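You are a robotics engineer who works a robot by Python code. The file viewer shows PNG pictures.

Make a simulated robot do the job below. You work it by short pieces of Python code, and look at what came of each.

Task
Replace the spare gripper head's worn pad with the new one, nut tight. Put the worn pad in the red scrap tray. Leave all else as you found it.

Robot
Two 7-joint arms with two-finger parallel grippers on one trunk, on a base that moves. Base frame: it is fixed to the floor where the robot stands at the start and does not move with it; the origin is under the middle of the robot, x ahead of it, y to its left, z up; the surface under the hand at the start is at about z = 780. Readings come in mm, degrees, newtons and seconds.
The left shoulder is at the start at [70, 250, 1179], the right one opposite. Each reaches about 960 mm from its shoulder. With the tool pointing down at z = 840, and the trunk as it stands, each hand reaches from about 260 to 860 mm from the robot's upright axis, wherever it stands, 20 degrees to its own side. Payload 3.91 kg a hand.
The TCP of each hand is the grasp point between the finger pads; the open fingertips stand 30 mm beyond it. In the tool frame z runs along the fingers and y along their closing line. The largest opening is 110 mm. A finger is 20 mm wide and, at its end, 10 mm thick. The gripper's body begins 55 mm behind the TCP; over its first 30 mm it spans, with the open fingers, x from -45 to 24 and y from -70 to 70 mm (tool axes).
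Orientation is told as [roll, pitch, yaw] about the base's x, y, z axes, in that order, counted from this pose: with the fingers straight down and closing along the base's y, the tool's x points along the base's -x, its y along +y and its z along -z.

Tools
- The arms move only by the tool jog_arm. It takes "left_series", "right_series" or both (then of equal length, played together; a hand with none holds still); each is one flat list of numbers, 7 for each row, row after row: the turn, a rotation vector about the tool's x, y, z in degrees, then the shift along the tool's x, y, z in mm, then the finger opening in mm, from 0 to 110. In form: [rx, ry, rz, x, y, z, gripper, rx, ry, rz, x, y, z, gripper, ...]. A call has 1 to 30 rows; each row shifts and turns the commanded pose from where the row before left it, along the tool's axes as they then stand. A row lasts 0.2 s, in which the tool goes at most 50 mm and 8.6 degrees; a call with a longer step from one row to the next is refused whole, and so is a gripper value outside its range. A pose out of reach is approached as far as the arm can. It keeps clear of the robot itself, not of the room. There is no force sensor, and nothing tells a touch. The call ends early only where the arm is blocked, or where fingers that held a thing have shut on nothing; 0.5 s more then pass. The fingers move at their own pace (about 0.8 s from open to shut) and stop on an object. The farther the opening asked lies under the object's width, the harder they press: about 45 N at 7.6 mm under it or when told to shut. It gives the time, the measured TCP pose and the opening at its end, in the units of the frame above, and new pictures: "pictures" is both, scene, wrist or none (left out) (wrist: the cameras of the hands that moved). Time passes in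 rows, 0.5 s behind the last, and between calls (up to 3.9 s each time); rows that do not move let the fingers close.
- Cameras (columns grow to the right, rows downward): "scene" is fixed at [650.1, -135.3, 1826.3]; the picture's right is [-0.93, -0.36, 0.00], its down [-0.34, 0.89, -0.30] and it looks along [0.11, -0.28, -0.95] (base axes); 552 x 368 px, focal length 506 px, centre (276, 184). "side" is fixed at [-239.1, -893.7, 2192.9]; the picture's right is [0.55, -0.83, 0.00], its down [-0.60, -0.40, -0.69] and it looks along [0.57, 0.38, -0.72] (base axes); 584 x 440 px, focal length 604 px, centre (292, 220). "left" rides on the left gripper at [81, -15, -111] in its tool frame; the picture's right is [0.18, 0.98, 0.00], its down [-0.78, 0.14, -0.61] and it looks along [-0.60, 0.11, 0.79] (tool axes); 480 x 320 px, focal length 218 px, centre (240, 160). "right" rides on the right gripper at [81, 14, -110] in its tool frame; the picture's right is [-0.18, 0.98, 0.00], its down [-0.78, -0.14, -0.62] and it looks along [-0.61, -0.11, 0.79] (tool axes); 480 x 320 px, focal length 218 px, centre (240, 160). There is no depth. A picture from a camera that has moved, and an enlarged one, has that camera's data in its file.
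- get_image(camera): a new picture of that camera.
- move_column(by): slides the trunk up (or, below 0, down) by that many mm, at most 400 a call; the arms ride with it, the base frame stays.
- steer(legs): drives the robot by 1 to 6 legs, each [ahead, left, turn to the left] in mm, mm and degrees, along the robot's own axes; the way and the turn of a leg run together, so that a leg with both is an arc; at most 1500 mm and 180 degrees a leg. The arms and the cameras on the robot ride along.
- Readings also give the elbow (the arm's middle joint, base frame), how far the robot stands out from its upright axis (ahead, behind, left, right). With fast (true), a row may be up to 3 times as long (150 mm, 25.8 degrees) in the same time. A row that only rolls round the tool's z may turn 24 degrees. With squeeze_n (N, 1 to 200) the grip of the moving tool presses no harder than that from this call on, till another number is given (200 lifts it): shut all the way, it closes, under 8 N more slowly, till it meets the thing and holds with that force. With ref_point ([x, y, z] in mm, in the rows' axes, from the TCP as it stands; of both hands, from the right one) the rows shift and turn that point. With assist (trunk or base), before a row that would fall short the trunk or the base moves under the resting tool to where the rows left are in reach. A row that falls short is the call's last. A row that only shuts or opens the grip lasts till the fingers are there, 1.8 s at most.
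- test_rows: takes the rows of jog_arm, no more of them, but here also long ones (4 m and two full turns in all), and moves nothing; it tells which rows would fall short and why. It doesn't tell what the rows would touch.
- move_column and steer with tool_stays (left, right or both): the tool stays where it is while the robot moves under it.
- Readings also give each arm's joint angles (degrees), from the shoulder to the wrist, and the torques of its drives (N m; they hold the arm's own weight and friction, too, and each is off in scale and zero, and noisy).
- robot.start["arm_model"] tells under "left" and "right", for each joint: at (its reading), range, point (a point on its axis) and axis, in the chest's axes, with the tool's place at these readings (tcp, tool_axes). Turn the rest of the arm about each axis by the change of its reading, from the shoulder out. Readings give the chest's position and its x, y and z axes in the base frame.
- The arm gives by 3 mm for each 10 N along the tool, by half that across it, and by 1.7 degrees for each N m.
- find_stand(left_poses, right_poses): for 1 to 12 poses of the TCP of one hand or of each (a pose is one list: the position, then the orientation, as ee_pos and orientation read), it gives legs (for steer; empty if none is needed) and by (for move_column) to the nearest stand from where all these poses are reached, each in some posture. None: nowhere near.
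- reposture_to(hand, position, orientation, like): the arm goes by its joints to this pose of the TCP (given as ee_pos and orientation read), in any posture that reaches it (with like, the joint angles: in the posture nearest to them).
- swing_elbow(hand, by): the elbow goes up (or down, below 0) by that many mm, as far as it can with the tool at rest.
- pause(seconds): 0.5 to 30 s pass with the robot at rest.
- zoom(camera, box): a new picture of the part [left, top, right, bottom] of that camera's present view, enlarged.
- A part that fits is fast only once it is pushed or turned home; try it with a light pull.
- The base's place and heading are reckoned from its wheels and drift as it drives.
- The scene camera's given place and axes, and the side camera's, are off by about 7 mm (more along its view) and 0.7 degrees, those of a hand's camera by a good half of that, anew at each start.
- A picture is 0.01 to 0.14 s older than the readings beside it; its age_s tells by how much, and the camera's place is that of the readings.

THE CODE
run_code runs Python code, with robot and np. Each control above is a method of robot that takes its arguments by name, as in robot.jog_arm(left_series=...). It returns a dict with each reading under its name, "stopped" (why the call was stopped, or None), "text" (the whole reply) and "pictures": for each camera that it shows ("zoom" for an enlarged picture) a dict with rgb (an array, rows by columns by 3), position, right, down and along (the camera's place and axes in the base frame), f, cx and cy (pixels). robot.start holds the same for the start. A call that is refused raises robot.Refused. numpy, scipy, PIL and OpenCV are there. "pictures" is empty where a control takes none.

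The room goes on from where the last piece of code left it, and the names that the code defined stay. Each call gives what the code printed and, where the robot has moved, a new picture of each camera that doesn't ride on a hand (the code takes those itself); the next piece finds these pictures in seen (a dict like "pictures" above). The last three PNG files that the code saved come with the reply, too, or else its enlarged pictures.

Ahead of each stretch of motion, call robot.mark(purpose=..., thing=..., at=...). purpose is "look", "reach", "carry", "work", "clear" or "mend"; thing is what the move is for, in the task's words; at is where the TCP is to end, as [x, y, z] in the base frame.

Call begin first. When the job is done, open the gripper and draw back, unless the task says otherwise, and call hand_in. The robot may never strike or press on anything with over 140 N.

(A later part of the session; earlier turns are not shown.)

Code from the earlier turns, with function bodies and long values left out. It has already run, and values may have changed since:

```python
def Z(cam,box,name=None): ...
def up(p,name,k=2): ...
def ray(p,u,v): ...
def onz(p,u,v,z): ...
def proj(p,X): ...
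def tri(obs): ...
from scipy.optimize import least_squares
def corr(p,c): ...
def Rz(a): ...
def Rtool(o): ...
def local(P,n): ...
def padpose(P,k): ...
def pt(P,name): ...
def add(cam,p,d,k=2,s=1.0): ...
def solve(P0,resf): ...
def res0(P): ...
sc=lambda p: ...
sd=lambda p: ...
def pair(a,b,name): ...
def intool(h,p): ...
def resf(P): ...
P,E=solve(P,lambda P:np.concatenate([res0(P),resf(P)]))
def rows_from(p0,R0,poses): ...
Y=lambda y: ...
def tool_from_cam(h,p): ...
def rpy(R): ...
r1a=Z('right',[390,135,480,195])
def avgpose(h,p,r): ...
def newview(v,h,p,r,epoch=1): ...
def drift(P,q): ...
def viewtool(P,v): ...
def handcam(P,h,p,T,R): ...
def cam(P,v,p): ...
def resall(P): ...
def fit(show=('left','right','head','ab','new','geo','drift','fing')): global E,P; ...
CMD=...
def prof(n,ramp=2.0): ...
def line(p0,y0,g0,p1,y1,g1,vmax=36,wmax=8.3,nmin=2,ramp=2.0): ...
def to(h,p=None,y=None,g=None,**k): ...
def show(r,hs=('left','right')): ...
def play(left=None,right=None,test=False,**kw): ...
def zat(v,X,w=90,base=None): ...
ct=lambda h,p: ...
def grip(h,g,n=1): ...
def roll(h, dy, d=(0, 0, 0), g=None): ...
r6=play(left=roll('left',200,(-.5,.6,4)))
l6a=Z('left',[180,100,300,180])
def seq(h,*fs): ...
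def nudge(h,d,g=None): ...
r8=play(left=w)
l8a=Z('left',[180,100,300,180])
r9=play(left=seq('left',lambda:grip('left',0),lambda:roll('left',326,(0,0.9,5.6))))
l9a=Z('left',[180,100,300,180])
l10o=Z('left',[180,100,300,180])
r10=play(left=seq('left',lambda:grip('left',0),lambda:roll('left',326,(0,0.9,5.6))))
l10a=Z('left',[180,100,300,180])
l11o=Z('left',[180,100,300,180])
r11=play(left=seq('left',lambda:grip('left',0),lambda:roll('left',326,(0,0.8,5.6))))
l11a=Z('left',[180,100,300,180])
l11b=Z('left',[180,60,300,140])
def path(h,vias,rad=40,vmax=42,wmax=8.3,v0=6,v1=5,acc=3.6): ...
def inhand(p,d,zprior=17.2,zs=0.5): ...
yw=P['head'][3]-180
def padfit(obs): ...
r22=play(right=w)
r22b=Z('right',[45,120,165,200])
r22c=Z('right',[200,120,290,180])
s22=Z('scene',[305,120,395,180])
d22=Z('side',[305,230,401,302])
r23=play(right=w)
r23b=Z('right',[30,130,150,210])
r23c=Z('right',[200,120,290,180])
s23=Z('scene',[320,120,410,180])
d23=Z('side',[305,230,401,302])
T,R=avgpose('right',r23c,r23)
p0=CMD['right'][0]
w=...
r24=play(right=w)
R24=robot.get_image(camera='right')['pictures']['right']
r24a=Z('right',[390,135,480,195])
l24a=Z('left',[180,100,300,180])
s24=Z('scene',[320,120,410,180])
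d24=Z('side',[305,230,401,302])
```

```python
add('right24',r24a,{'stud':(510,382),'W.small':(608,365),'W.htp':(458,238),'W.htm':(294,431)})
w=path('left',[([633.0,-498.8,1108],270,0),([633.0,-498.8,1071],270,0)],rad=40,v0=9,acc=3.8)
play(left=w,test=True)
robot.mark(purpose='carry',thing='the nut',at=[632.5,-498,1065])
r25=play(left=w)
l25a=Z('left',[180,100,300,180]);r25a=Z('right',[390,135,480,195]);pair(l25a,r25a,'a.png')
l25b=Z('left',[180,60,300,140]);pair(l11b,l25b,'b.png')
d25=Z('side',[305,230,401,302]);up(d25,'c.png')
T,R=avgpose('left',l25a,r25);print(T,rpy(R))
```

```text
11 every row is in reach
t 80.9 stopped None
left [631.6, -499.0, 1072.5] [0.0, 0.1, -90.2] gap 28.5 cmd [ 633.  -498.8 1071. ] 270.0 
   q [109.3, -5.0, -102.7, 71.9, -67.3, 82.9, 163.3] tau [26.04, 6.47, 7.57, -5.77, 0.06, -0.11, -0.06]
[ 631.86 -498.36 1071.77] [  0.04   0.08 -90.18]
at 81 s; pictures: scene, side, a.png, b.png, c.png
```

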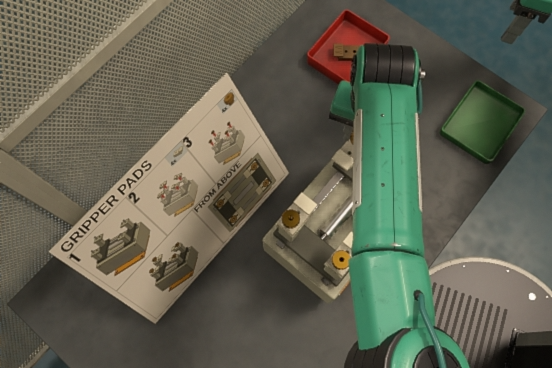

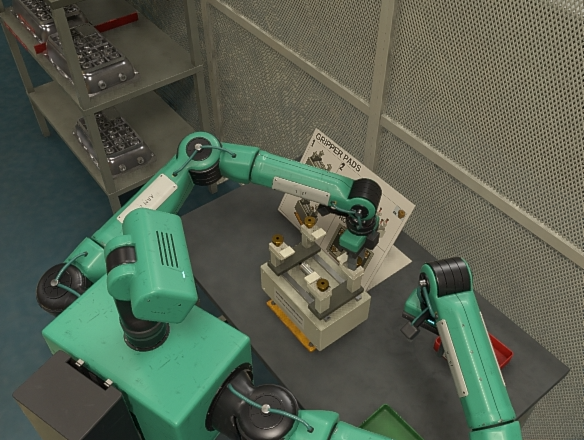

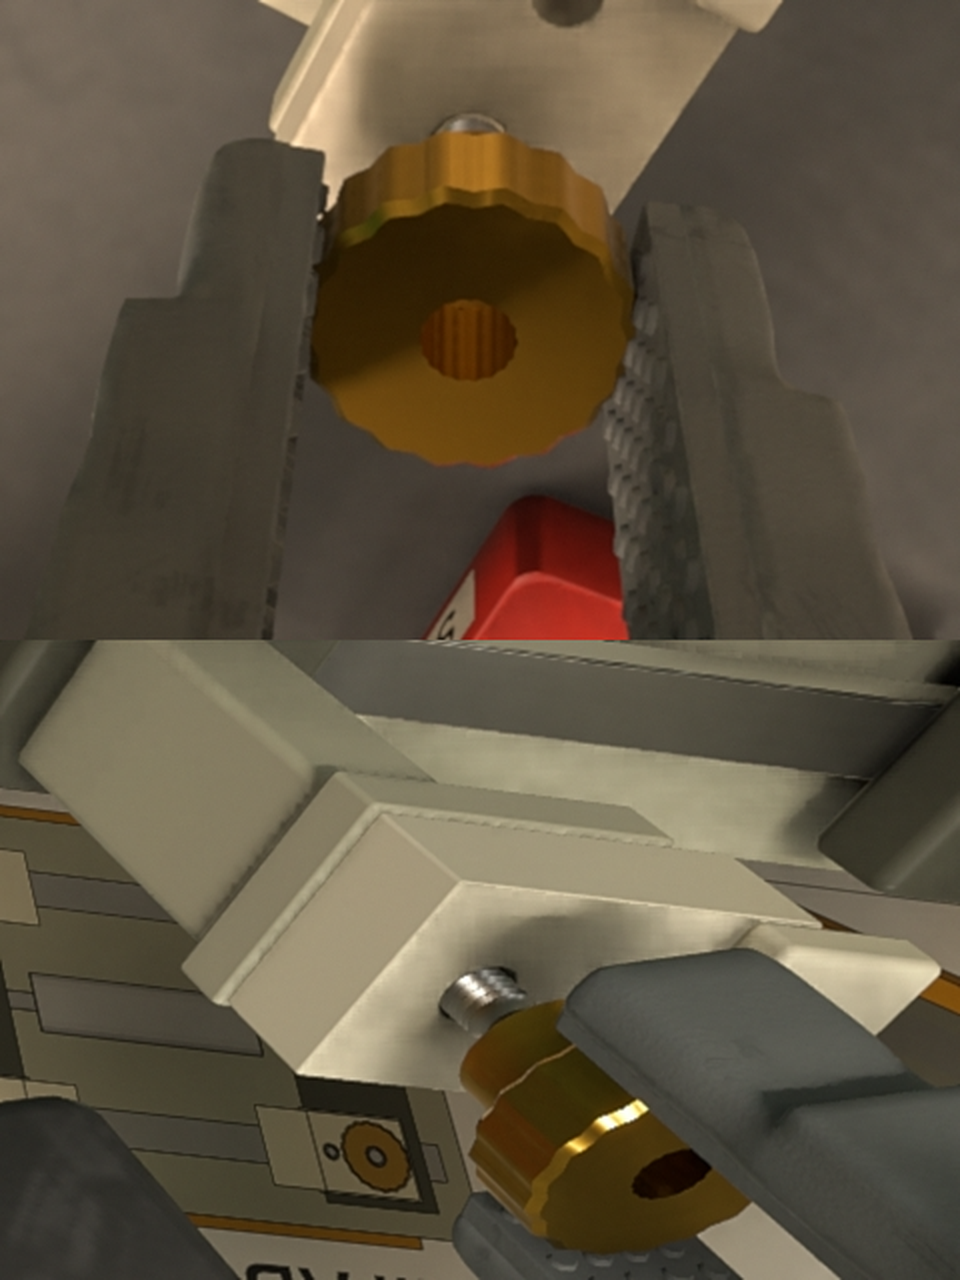

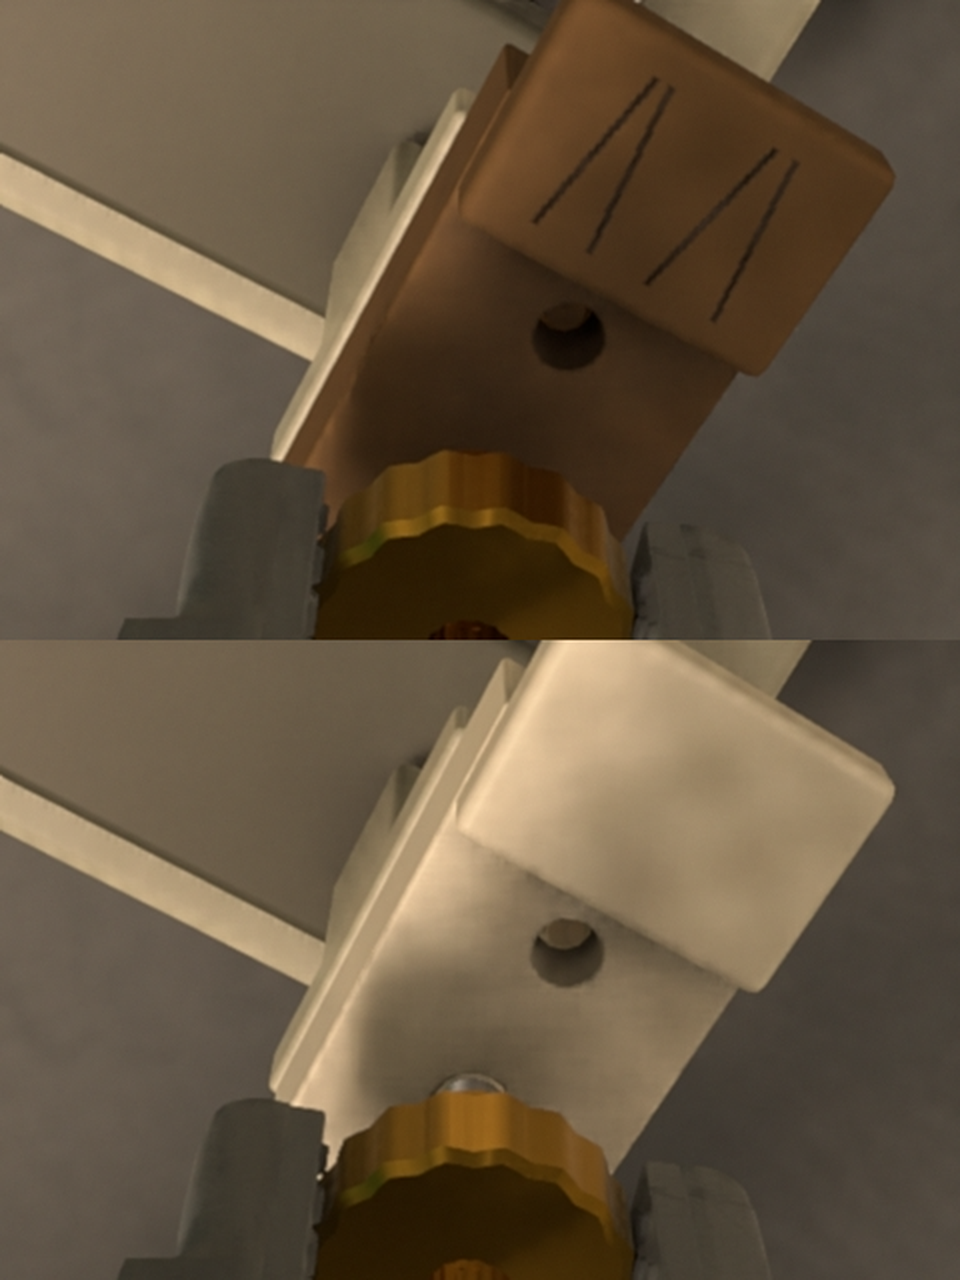

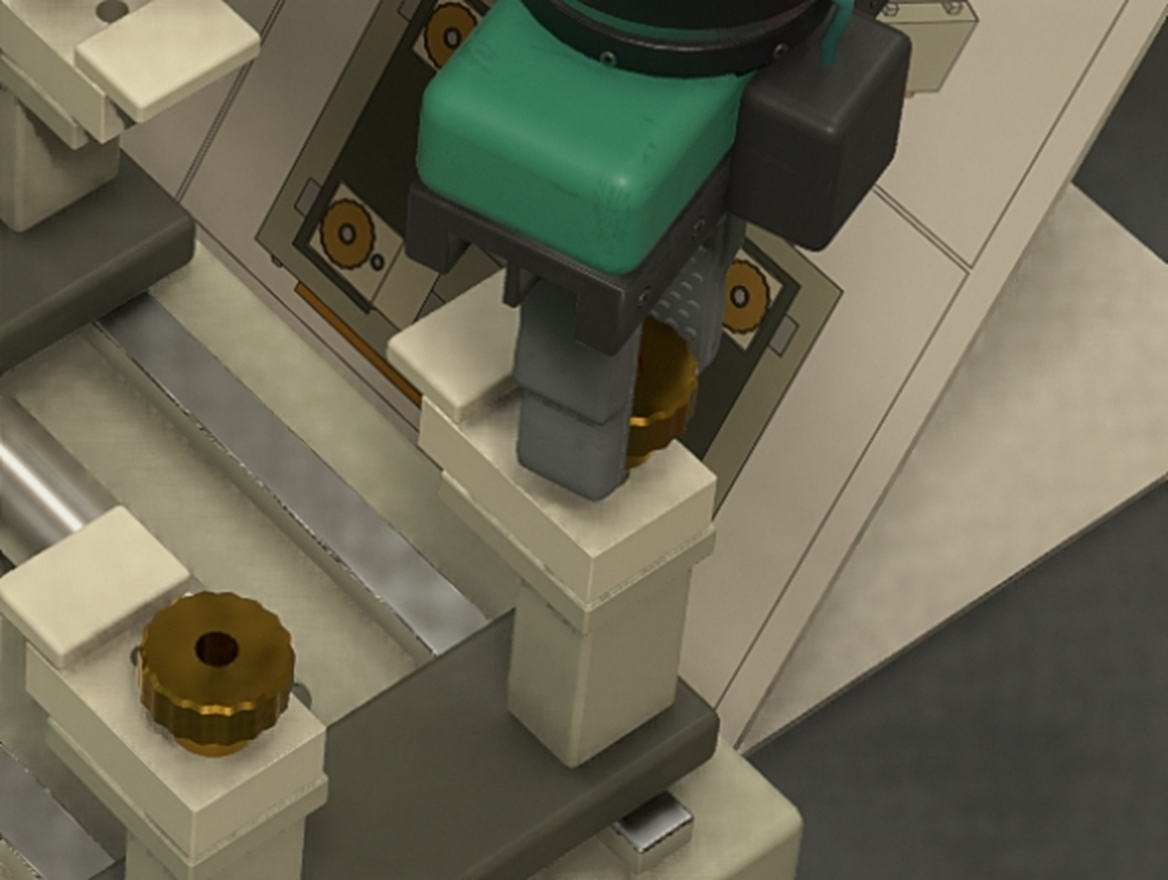

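```python
fit(('head','stud'))
def leftoff(p,r,small,nut):
    T,R=avgpose('left',p,r);c=handcam(P,'left',p,T,R)
    S=onz(c,small[0]/2,small[1]/2,P['head'][2]);N=onz(c,nut[0]/2,nut[1]/2,T[2]-17.3)
    return N-(S-pt(P,'W.small'))-pt(P,'W.nut')
for nm,a in dict(t6=(l6a,r6,(571,48),(469,349)),t8=(l8a,r8,(569,41.5),(468.5,346)),t9=(l9a,r9,(569,40),(468,348.5)),t10=(l10a,r10,(570,30),(468.5,342)),free=(l11a,r11,(569,15.5),(468.5,340.5)),now=(l25a,r25,(568,-8),(469,340))).items(): print(nm,leftoff(*a))
def nuth(uv,corner):
    c=cam(P,'right24',r24a);uv=(np.array(uv,float)-(np.array(corner)-[294,431]))/2
    s=least_squares(lambda h:proj(c,[*P['stud'][:2],pt(P,'W.nut')[2]+h[0]])-uv,[0.]);return s.x[0].round(2),s.fun*2
print(nuth((672,534),(297,432.5)))
c=cam(P,'right24',r24a)
for h in(10.5,11.5,12.5):print(h,onz(c,669/2,532.5/2,pt(P,'W.nut')[2]+h)-P['stud'])
```

```text
head [ 632.16 -497.72 1019.6    71.  ] +- [0.21 0.26 0.57 0.07]
stud [ 632.11 -497.71 1026.43] +- [0.23 0.27 0.59]
scene NL.htp [ 1.15 -1.72]
scene NL.htm [ 1.72 -1.08]
right1 W.htm [ 1.91 -0.48]
t6 [ 0.21 -0.85  0.07]
t8 [ 0.28 -0.52  1.51]
t9 [ 0.05 -0.41  2.95]
t10 [-0.08 -0.09  4.38]
free [-0.54  1.01 10.06]
now [-0.11 -0.71 11.59]
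(np.float64(11.17), array([ 3.96, -4.41]))
10.5 [ 1.56  0.61 26.94]
11.5 [ 0.34 -0.56 27.94]
12.5 [-0.89 -1.73 28.94]
at 81 s; pictures: none, as the robot has not moved
```

```python
p0=CMD['left'][0]
r26=play(left=[(p0+d,270,0) for d in([0.1,0.4,-2.5],[0.1,0.5,-5],[0.1,0.5,-7],[0.1,0.5,-8.7])])
l26a=Z('left',[180,100,300,180]);r26a=Z('right',[390,135,480,195]);pair(l26a,r26a,'a.png')
T,R=avgpose('left',l26a,r26);print(T,rpy(R))
if T[2]<1066.6:
    robot.mark(purpose='work',thing='the nut',at=[632.5,-498,1060])
    r27=play(left=roll('left',-326,(-0.5,0,-1.2)))
    l27a=Z('left',[180,100,300,180]);r27a=Z('right',[390,135,480,195]);pair(l27a,r27a,'b.png')
    T,R=avgpose('left',l27a,r27);print(T,rpy(R))
    pair(l10o,l11o,'c.png')
```

```text
t 82.0 stopped None
left [631.8, -497.4, 1067.0] [0.0, 0.1, -90.2] gap 28.4 cmd [ 633.1 -498.3 1062.3] 270 
   q [108.7, -5.0, -103.0, 72.0, -67.7, 82.4, 163.3] tau [23.4, 6.42, 5.58, -6.23, -0.27, -0.08, -0.19]
[ 632.36 -497.25 1066.97] [  0.02   0.04 -90.23]
at 82 s; pictures: scene, side, a.png
```

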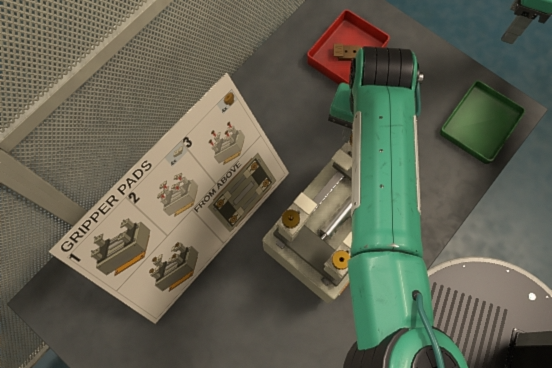

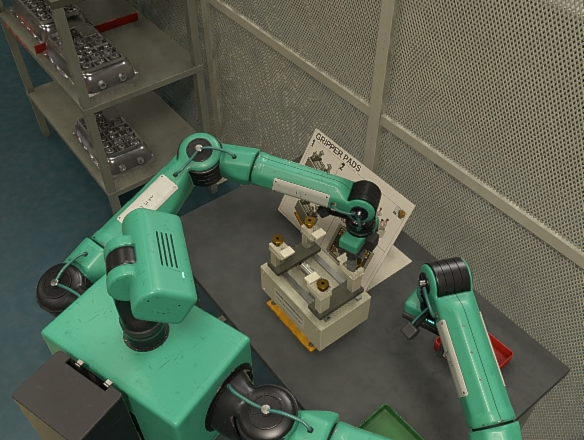

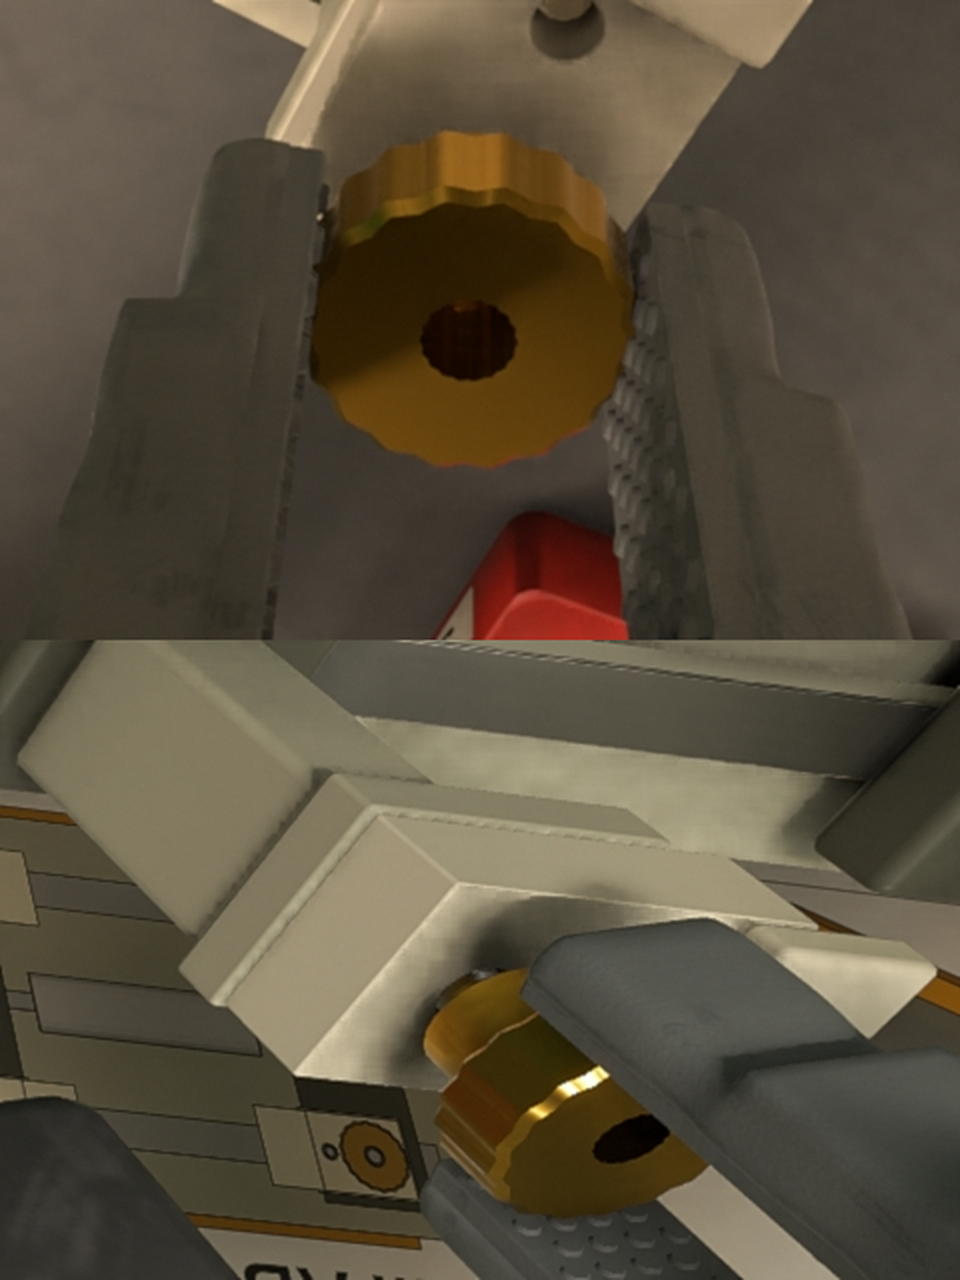

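```python
print(nuth((632,499.5),(293,434)),leftoff(l26a,r26,(568,25),(469,340)))
def nuth1(uv,corner):
    c=cam(P,'right1',r1a);uv=(np.array(uv,float)-(np.array(corner)-[346,436]))/2
    s=least_squares(lambda h:proj(c,[*P['stud'][:2],pt(P,'W.nut')[2]+h[0]])-uv,[0.]);return s.x[0].round(2),s.fun*2
for a in [((658,471),(346,436)),((674,476),(355,433)),((685,482),(358,434)),((690,488),(356,433)),((696,493),(355,433))]:print(nuth1(*a))
```

```text
(np.float64(5.09), array([ 2.16, -2.4 ])) [-0.18  0.71  6.79]
(np.float64(0.03), array([ 0.33, -0.37]))
(np.float64(1.34), array([ 1.25, -1.43]))
(np.float64(2.5), array([ 0.25, -0.29]))
(np.float64(3.72), array([ 0.68, -0.78]))
(np.float64(4.77), array([ 0.12, -0.14]))
at 82 s; pictures: none, as the robot has not moved
```

```python
robot.mark(purpose='work',thing='the nut',at=[632.5,-498,1060])
r27=play(left=roll('left',-326,(-0.5,0.3,0)))
l27a=Z('left',[180,100,300,180]);r27a=Z('right',[390,135,480,195]);pair(l27a,r27a,'a.png')
T,R=avgpose('left',l27a,r27);print(T,rpy(R))
pair(l10o,l11o,'b.png')
d27=Z('side',[305,230,401,302]);up(d27,'c.png')
```

```text
t 85.6 stopped None
left [632.4, -496.4, 1063.7] [-0.1, 0.0, -56.0] gap 28.4 cmd [ 632.6 -498.  1062.3] -56 
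   q [96.4, -3.9, -86.0, 72.2, -85.1, 95.1, -159.5] tau [24.11, 2.95, 6.8, -2.18, 0.34, 0.51, -0.08]
[ 633.   -496.81 1064.11] [ -0.1    0.02 -56.06]
at 86 s; pictures: scene, side, a.png, b.png, c.png
```

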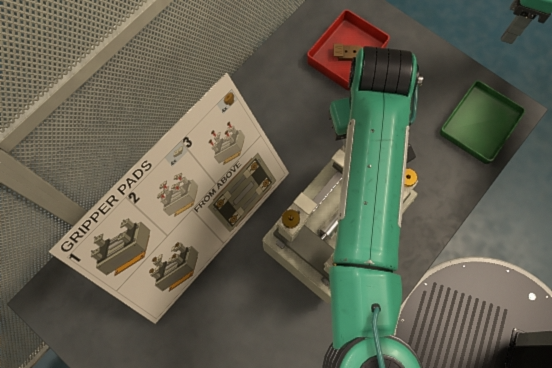

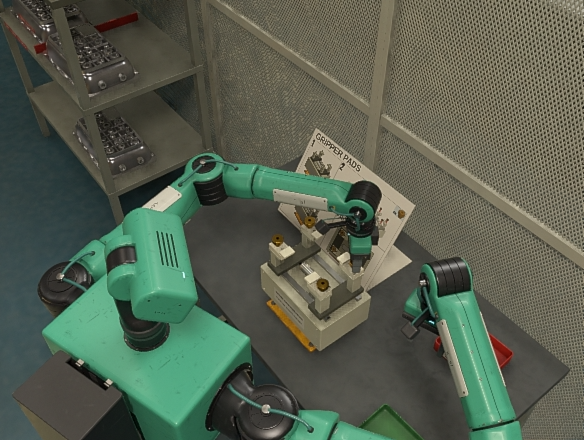

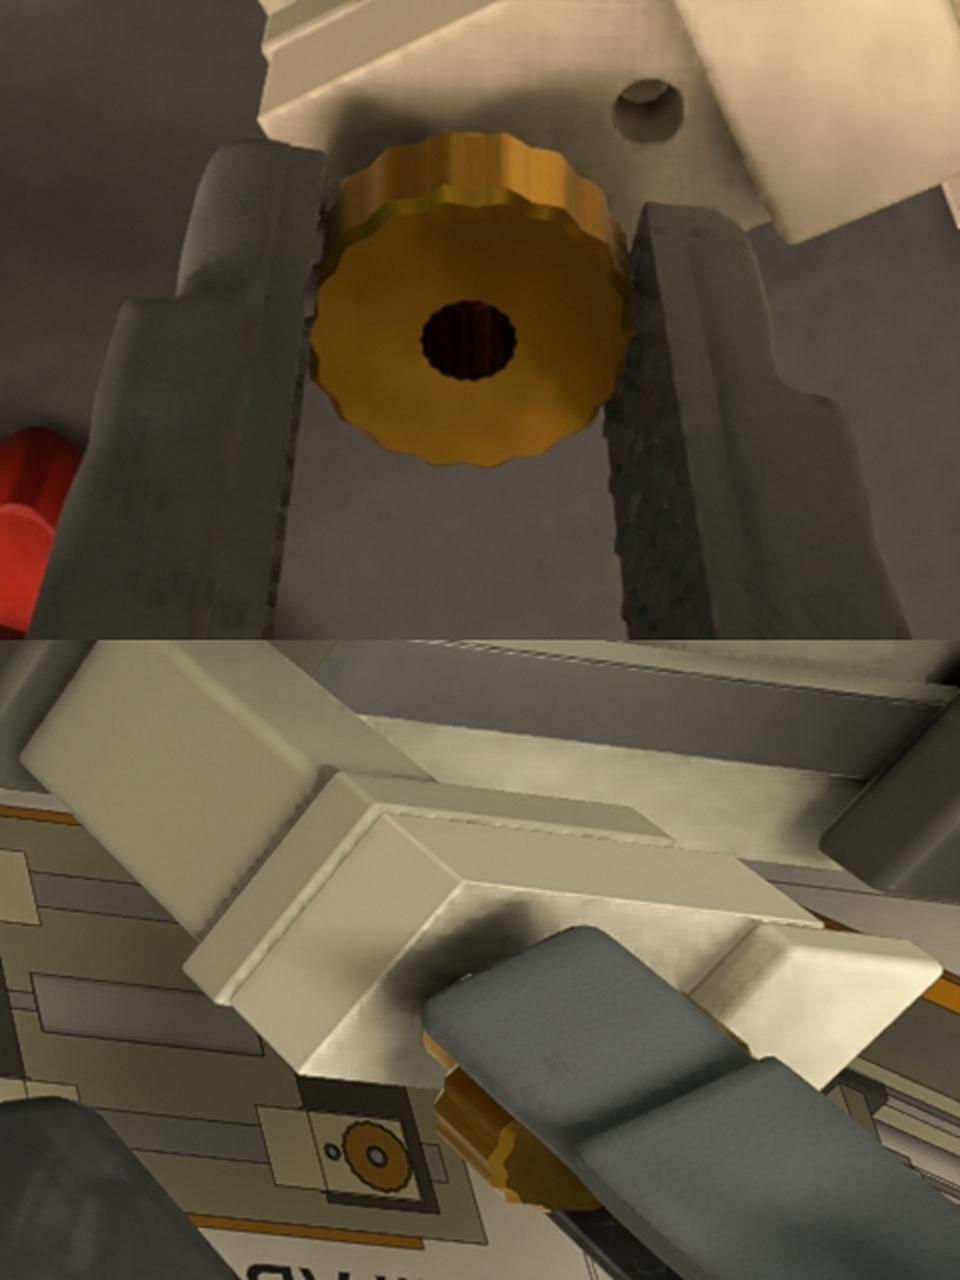

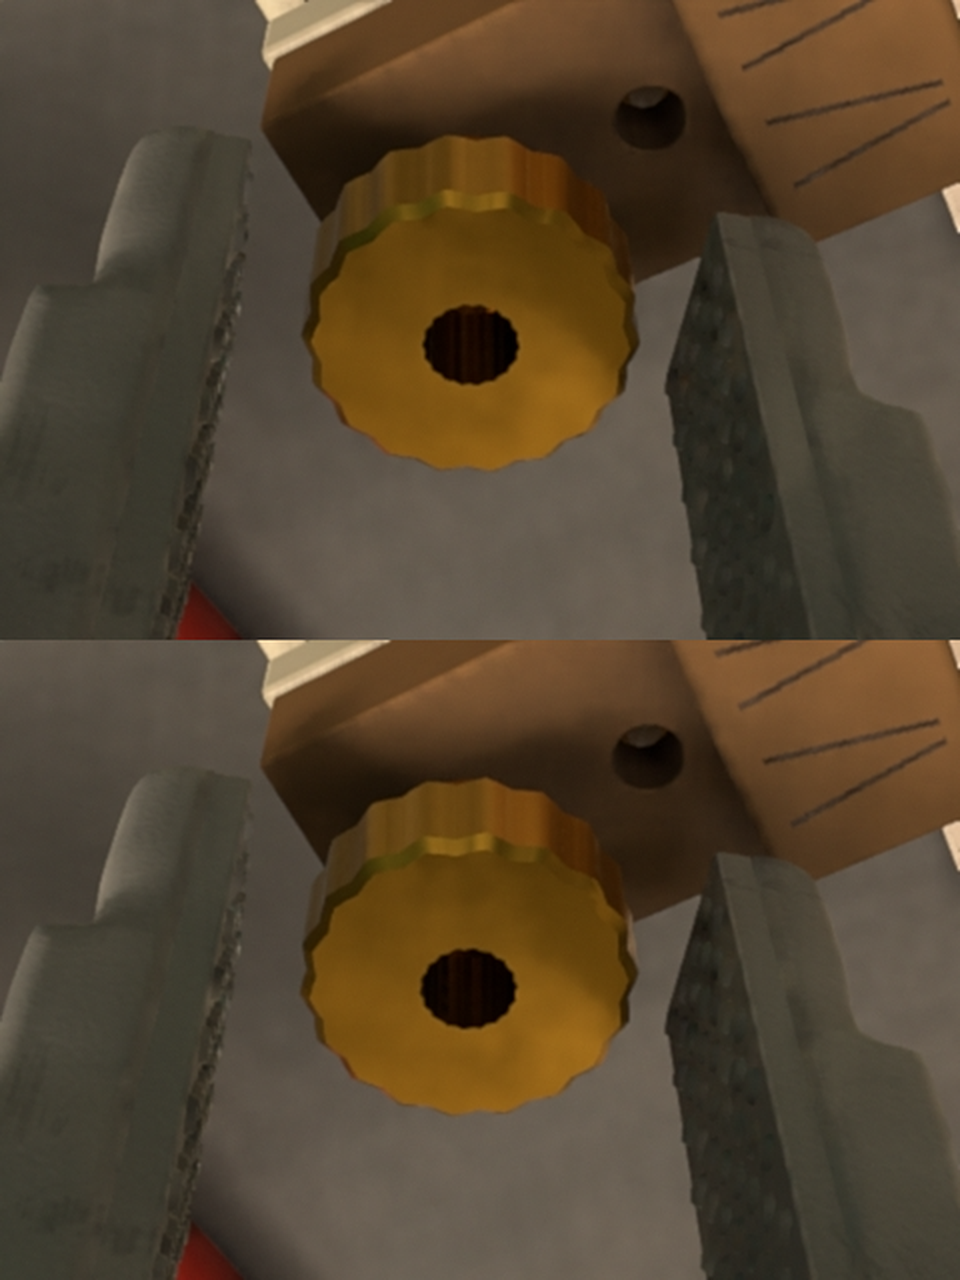

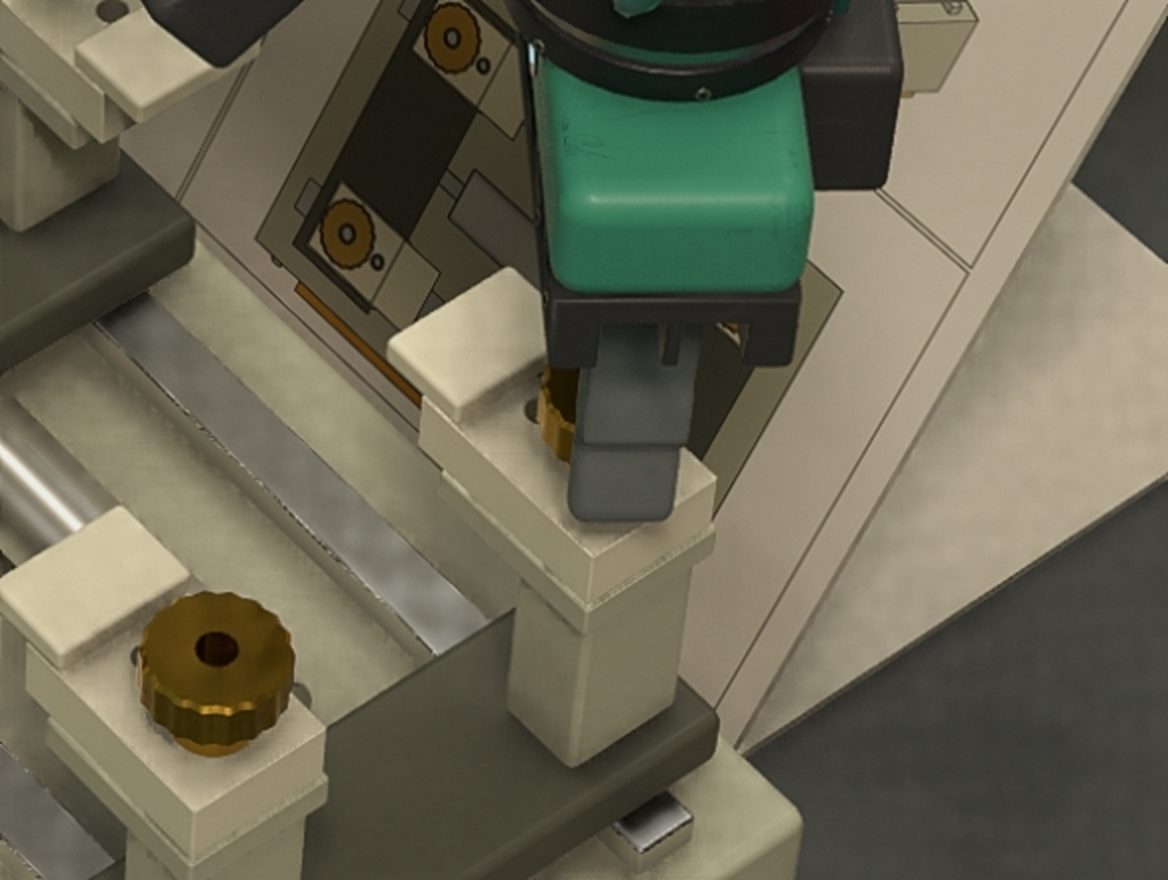

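```python
r=play(left=seq('left',lambda:grip('left',42),lambda:roll('left',326,(0.4,-0.5,0.3))))
l28o=Z('left',[180,100,300,180]);r28o=Z('right',[390,135,480,195]);pair(l28o,r28o,'a.png')
r28=play(left=seq('left',lambda:grip('left',0),lambda:roll('left',-326,(-0.4,0.5,-1.2))))
l28a=Z('left',[180,100,300,180]);r28a=Z('right',[390,135,480,195]);pair(l28a,r28a,'b.png')
T,R=avgpose('left',l28a,r28);print(T,rpy(R))
```

```text
t 89.7 stopped None
left [632.3, -498.8, 1063.9] [0.1, -0.1, -89.6] gap 42.4 cmd [ 633.  -498.5 1062.6] 270 
   q [108.5, -5.0, -102.9, 72.1, -68.0, 82.3, 163.9] tau [24.63, 5.74, 7.47, -5.77, 0.18, 0.05, -0.14]
t 93.7 stopped None
left [632.0, -497.5, 1062.5] [-0.1, -0.1, -56.1] gap 28.4 cmd [ 632.6 -498.  1061.4] -56 
   q [96.3, -3.8, -86.1, 72.5, -85.2, 94.9, -159.4] tau [25.23, 2.85, 8.23, -2.5, 0.39, 0.35, -0.06]
[ 632.14 -497.27 1062.66] [ -0.06  -0.09 -56.15]
at 94 s; pictures: scene, side, a.png, b.png
```

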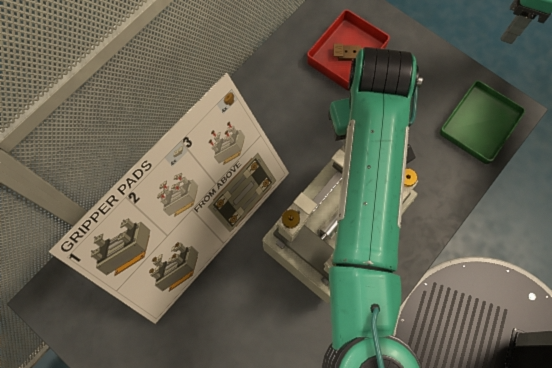

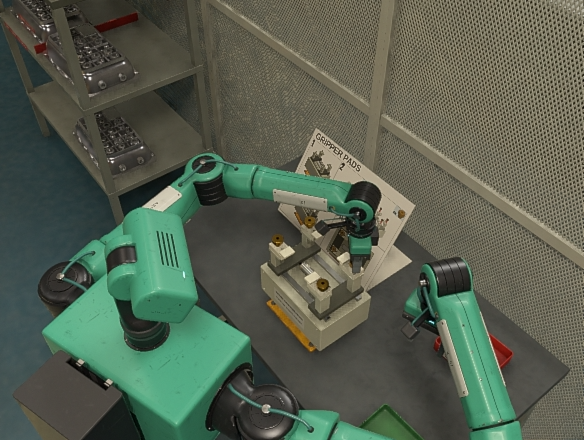

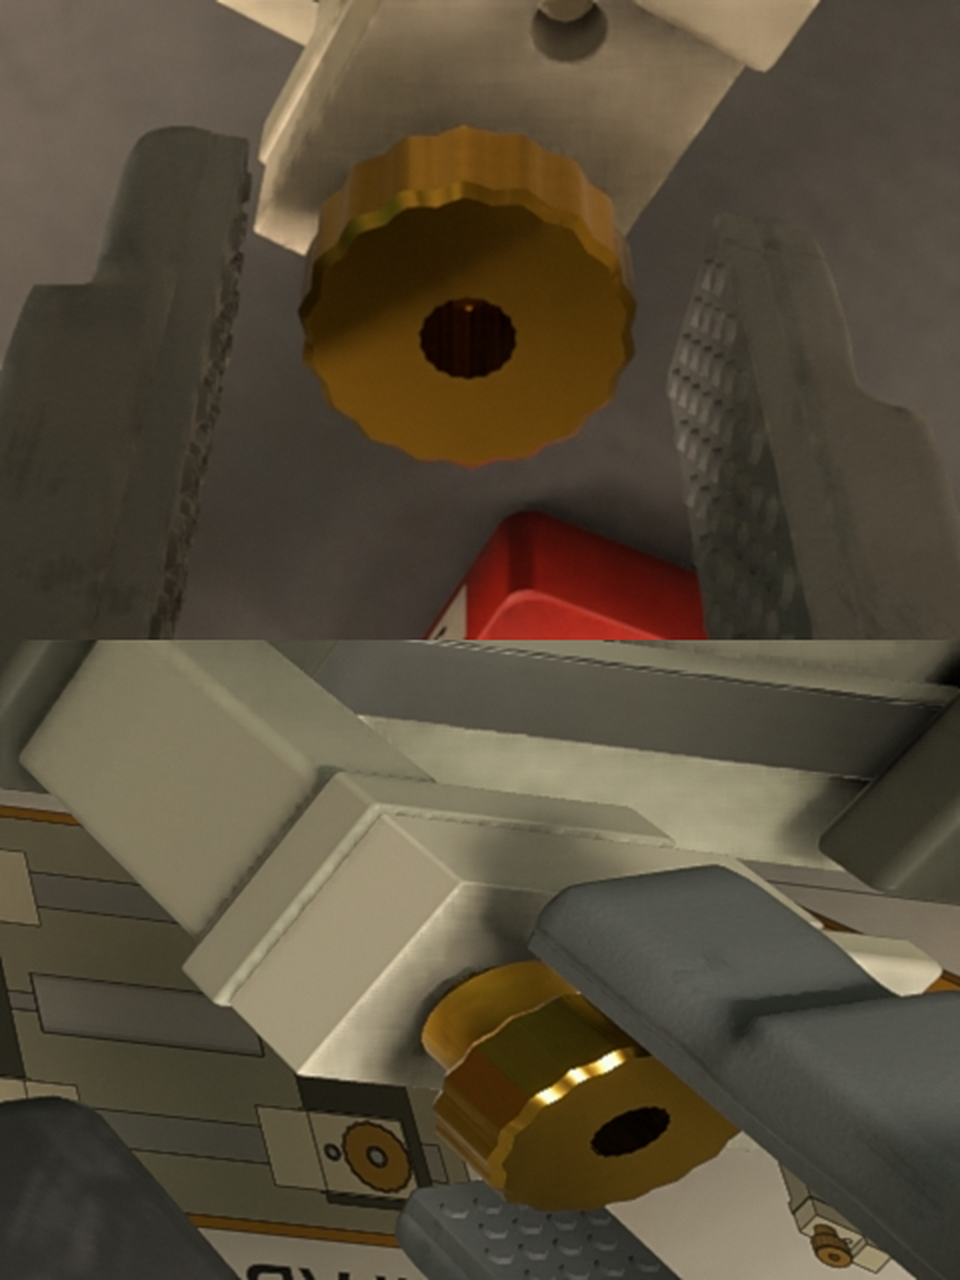

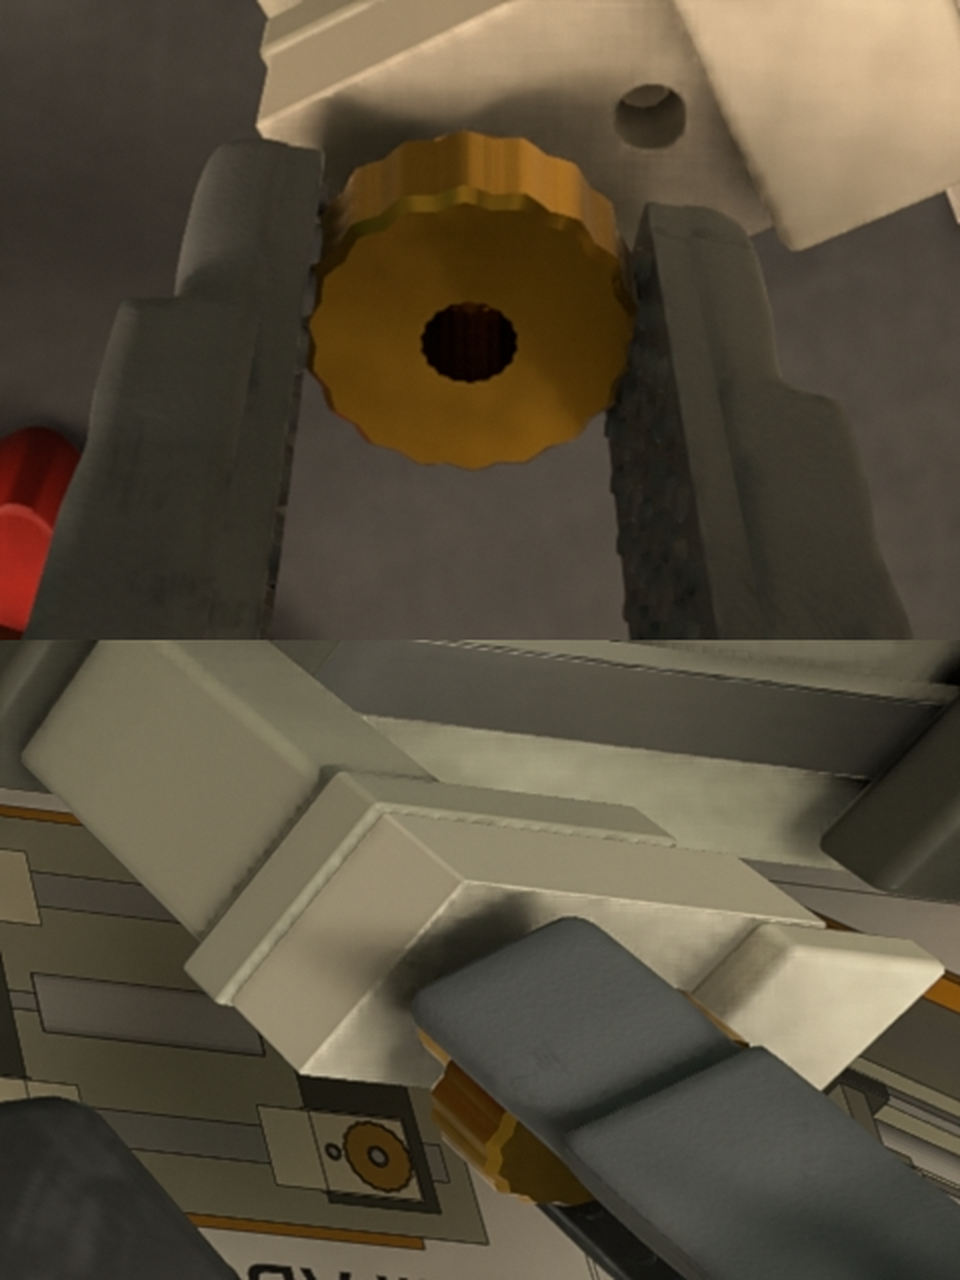

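```python
print(nuth((630,492),(298,433)))
r=play(left=seq('left',lambda:grip('left',42),lambda:roll('left',326,(0.4,-0.4,0))))
r29o=Z('right',[390,135,480,195])
r29=play(left=seq('left',lambda:grip('left',0),lambda:roll('left',-326,(-0.4,0.4,-1.15))))
l29a=Z('left',[180,100,300,180])
r=play(left=seq('left',lambda:grip('left',42),lambda:roll('left',326,(0.4,-0.4,0))))
l30o=Z('left',[180,100,300,180]);r30o=Z('right',[390,135,480,195]);pair(r29o,r30o,'a.png');pair(l29a,l30o,'b.png')
```

```text
(np.float64(3.93), array([ 2.06, -2.29]))
t 97.7 stopped None
left [632.4, -497.6, 1062.2] [0.0, 0.1, -89.8] gap 41.5 cmd [ 633.  -498.4 1061.4] 270 
   q [107.8, -4.9, -102.1, 72.1, -68.9, 83.0, 164.0] tau [24.88, 5.54, 8.07, -5.93, 0.22, -0.02, -0.06]
t 101.8 stopped None
left [632.1, -497.9, 1061.0] [-0.1, 0.1, -56.0] gap 28.6 cmd [ 632.6  -498.   1060.25] -56 
   q [96.1, -4.0, -86.0, 72.3, -85.3, 95.1, -159.2] tau [27.97, 3.47, 8.94, -1.63, 0.45, 0.2, -0.14]
t 105.9 stopped None
left [632.3, -497.5, 1062.1] [-0.1, 0.1, -89.8] gap 41.5 cmd [ 633.   -498.4  1060.25] 270 
   q [107.4, -4.8, -101.8, 72.1, -69.5, 83.2, 164.1] tau [24.82, 5.52, 7.68, -6.18, 0.16, -0.08, -0.08]
at 106 s; pictures: scene, side, a.png, b.png
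```

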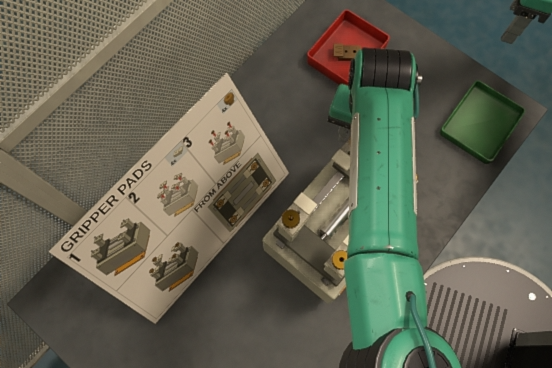

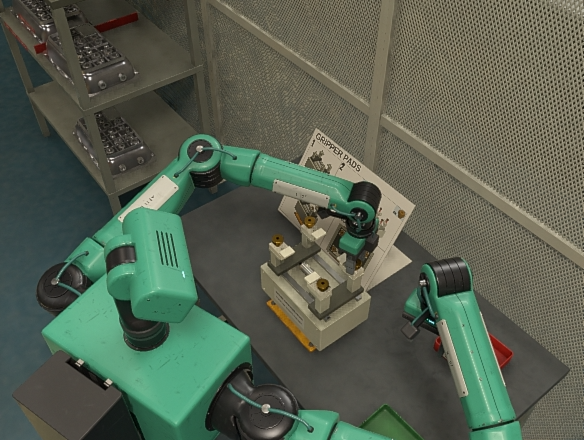

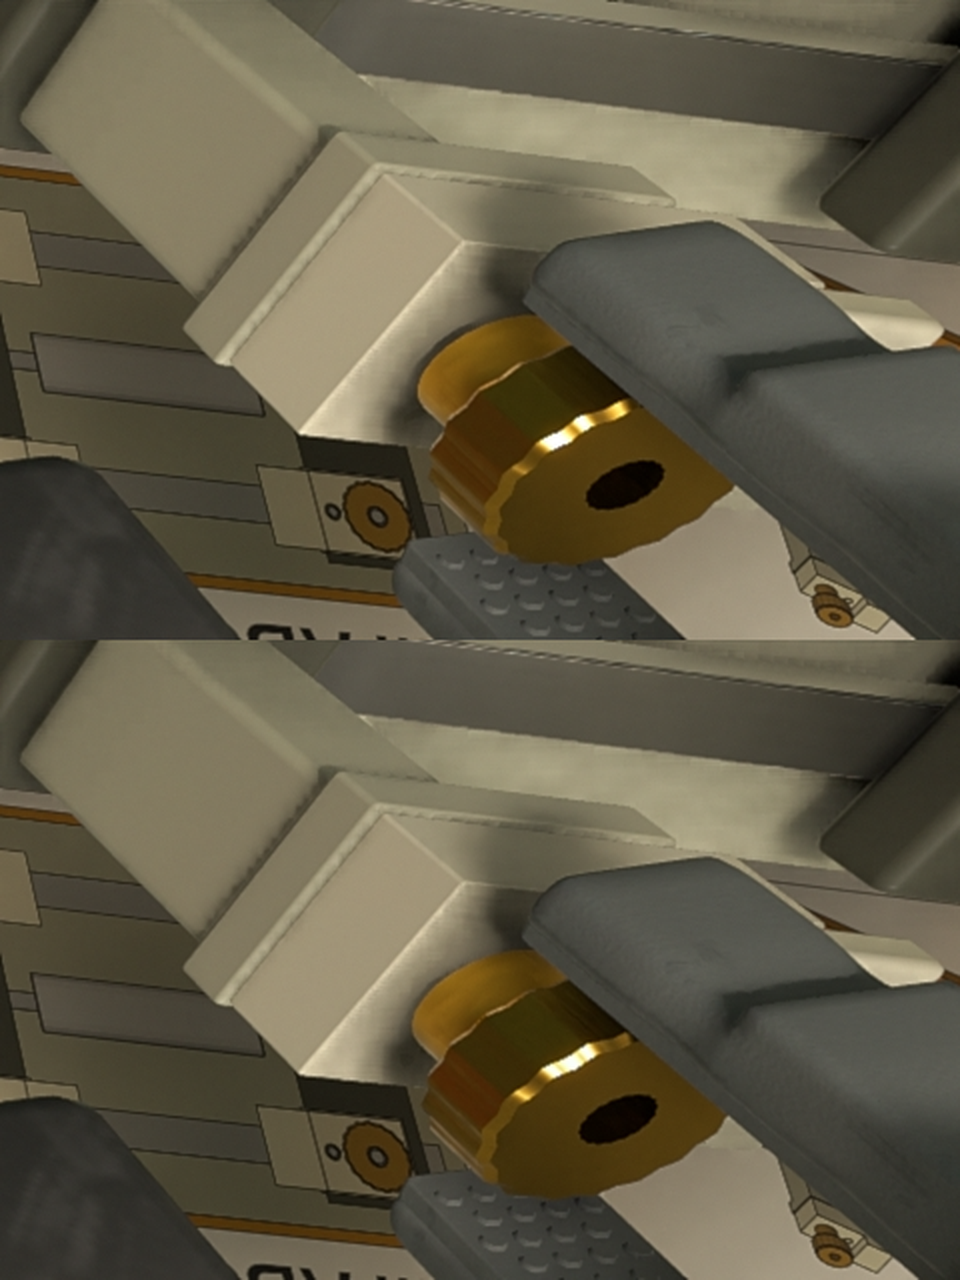

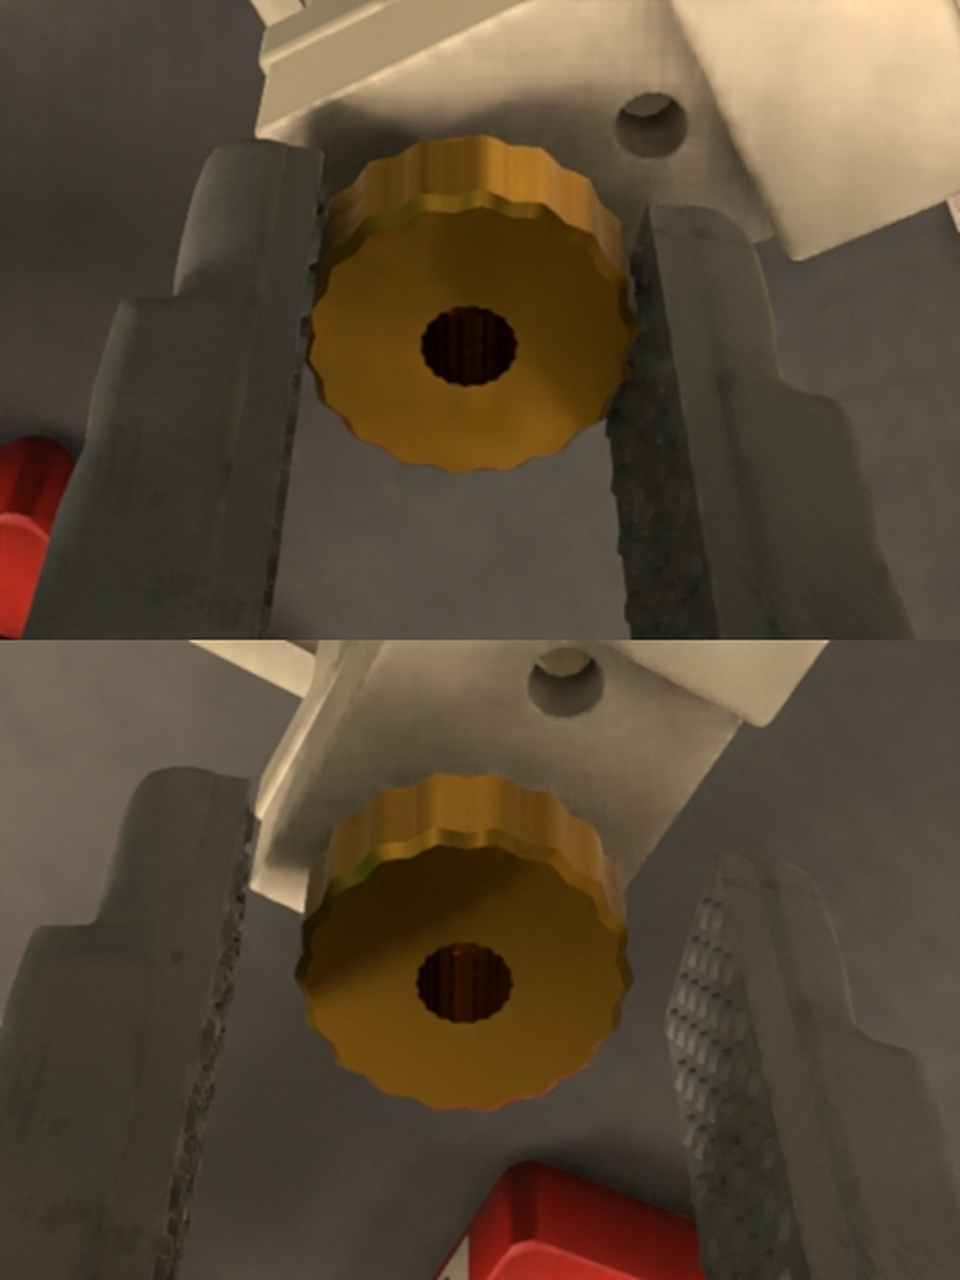

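```python
print(nuth((625,485.5),(298,433)),nuth((618.5,479),(298,433)))
r30=play(left=seq('left',lambda:grip('left',0),lambda:roll('left',-326,(-0.4,0.4,-1.15))))
l30a=Z('left',[180,100,300,180])
if abs(r30['left_joint torques'][6])<0.35:
    r=play(left=seq('left',lambda:grip('left',42),lambda:roll('left',270,(0.2,-0.3,0))))
l31o=Z('left',[180,100,300,180]);r31o=Z('right',[390,135,480,195]);pair(l30a,l31o,'a.png');up(r31o,'b.png')
```

```text
(np.float64(2.94), array([ 1.06, -1.18])) (np.float64(1.81), array([ 0.73, -0.82]))
t 110.0 stopped None
left [631.5, -497.1, 1061.4] [0.0, 0.0, -56.0] gap 29.1 cmd [ 632.6 -498.  1059.1] -56 
   q [95.9, -4.0, -86.1, 72.3, -85.5, 94.9, -159.4] tau [25.9, 2.72, 8.12, -1.56, 0.55, 0.29, -0.12]
t 113.5 stopped None
left [631.5, -498.3, 1059.1] [0.0, -0.1, -145.9] gap 42.0 cmd [ 632.8 -498.3 1059.1] 214 
   q [103.7, -4.1, -96.7, 72.4, -74.8, 86.7, 109.5] tau [25.77, 4.77, 7.8, -4.88, 0.12, -0.02, -0.17]
at 114 s; pictures: scene, side, a.png, b.png
```

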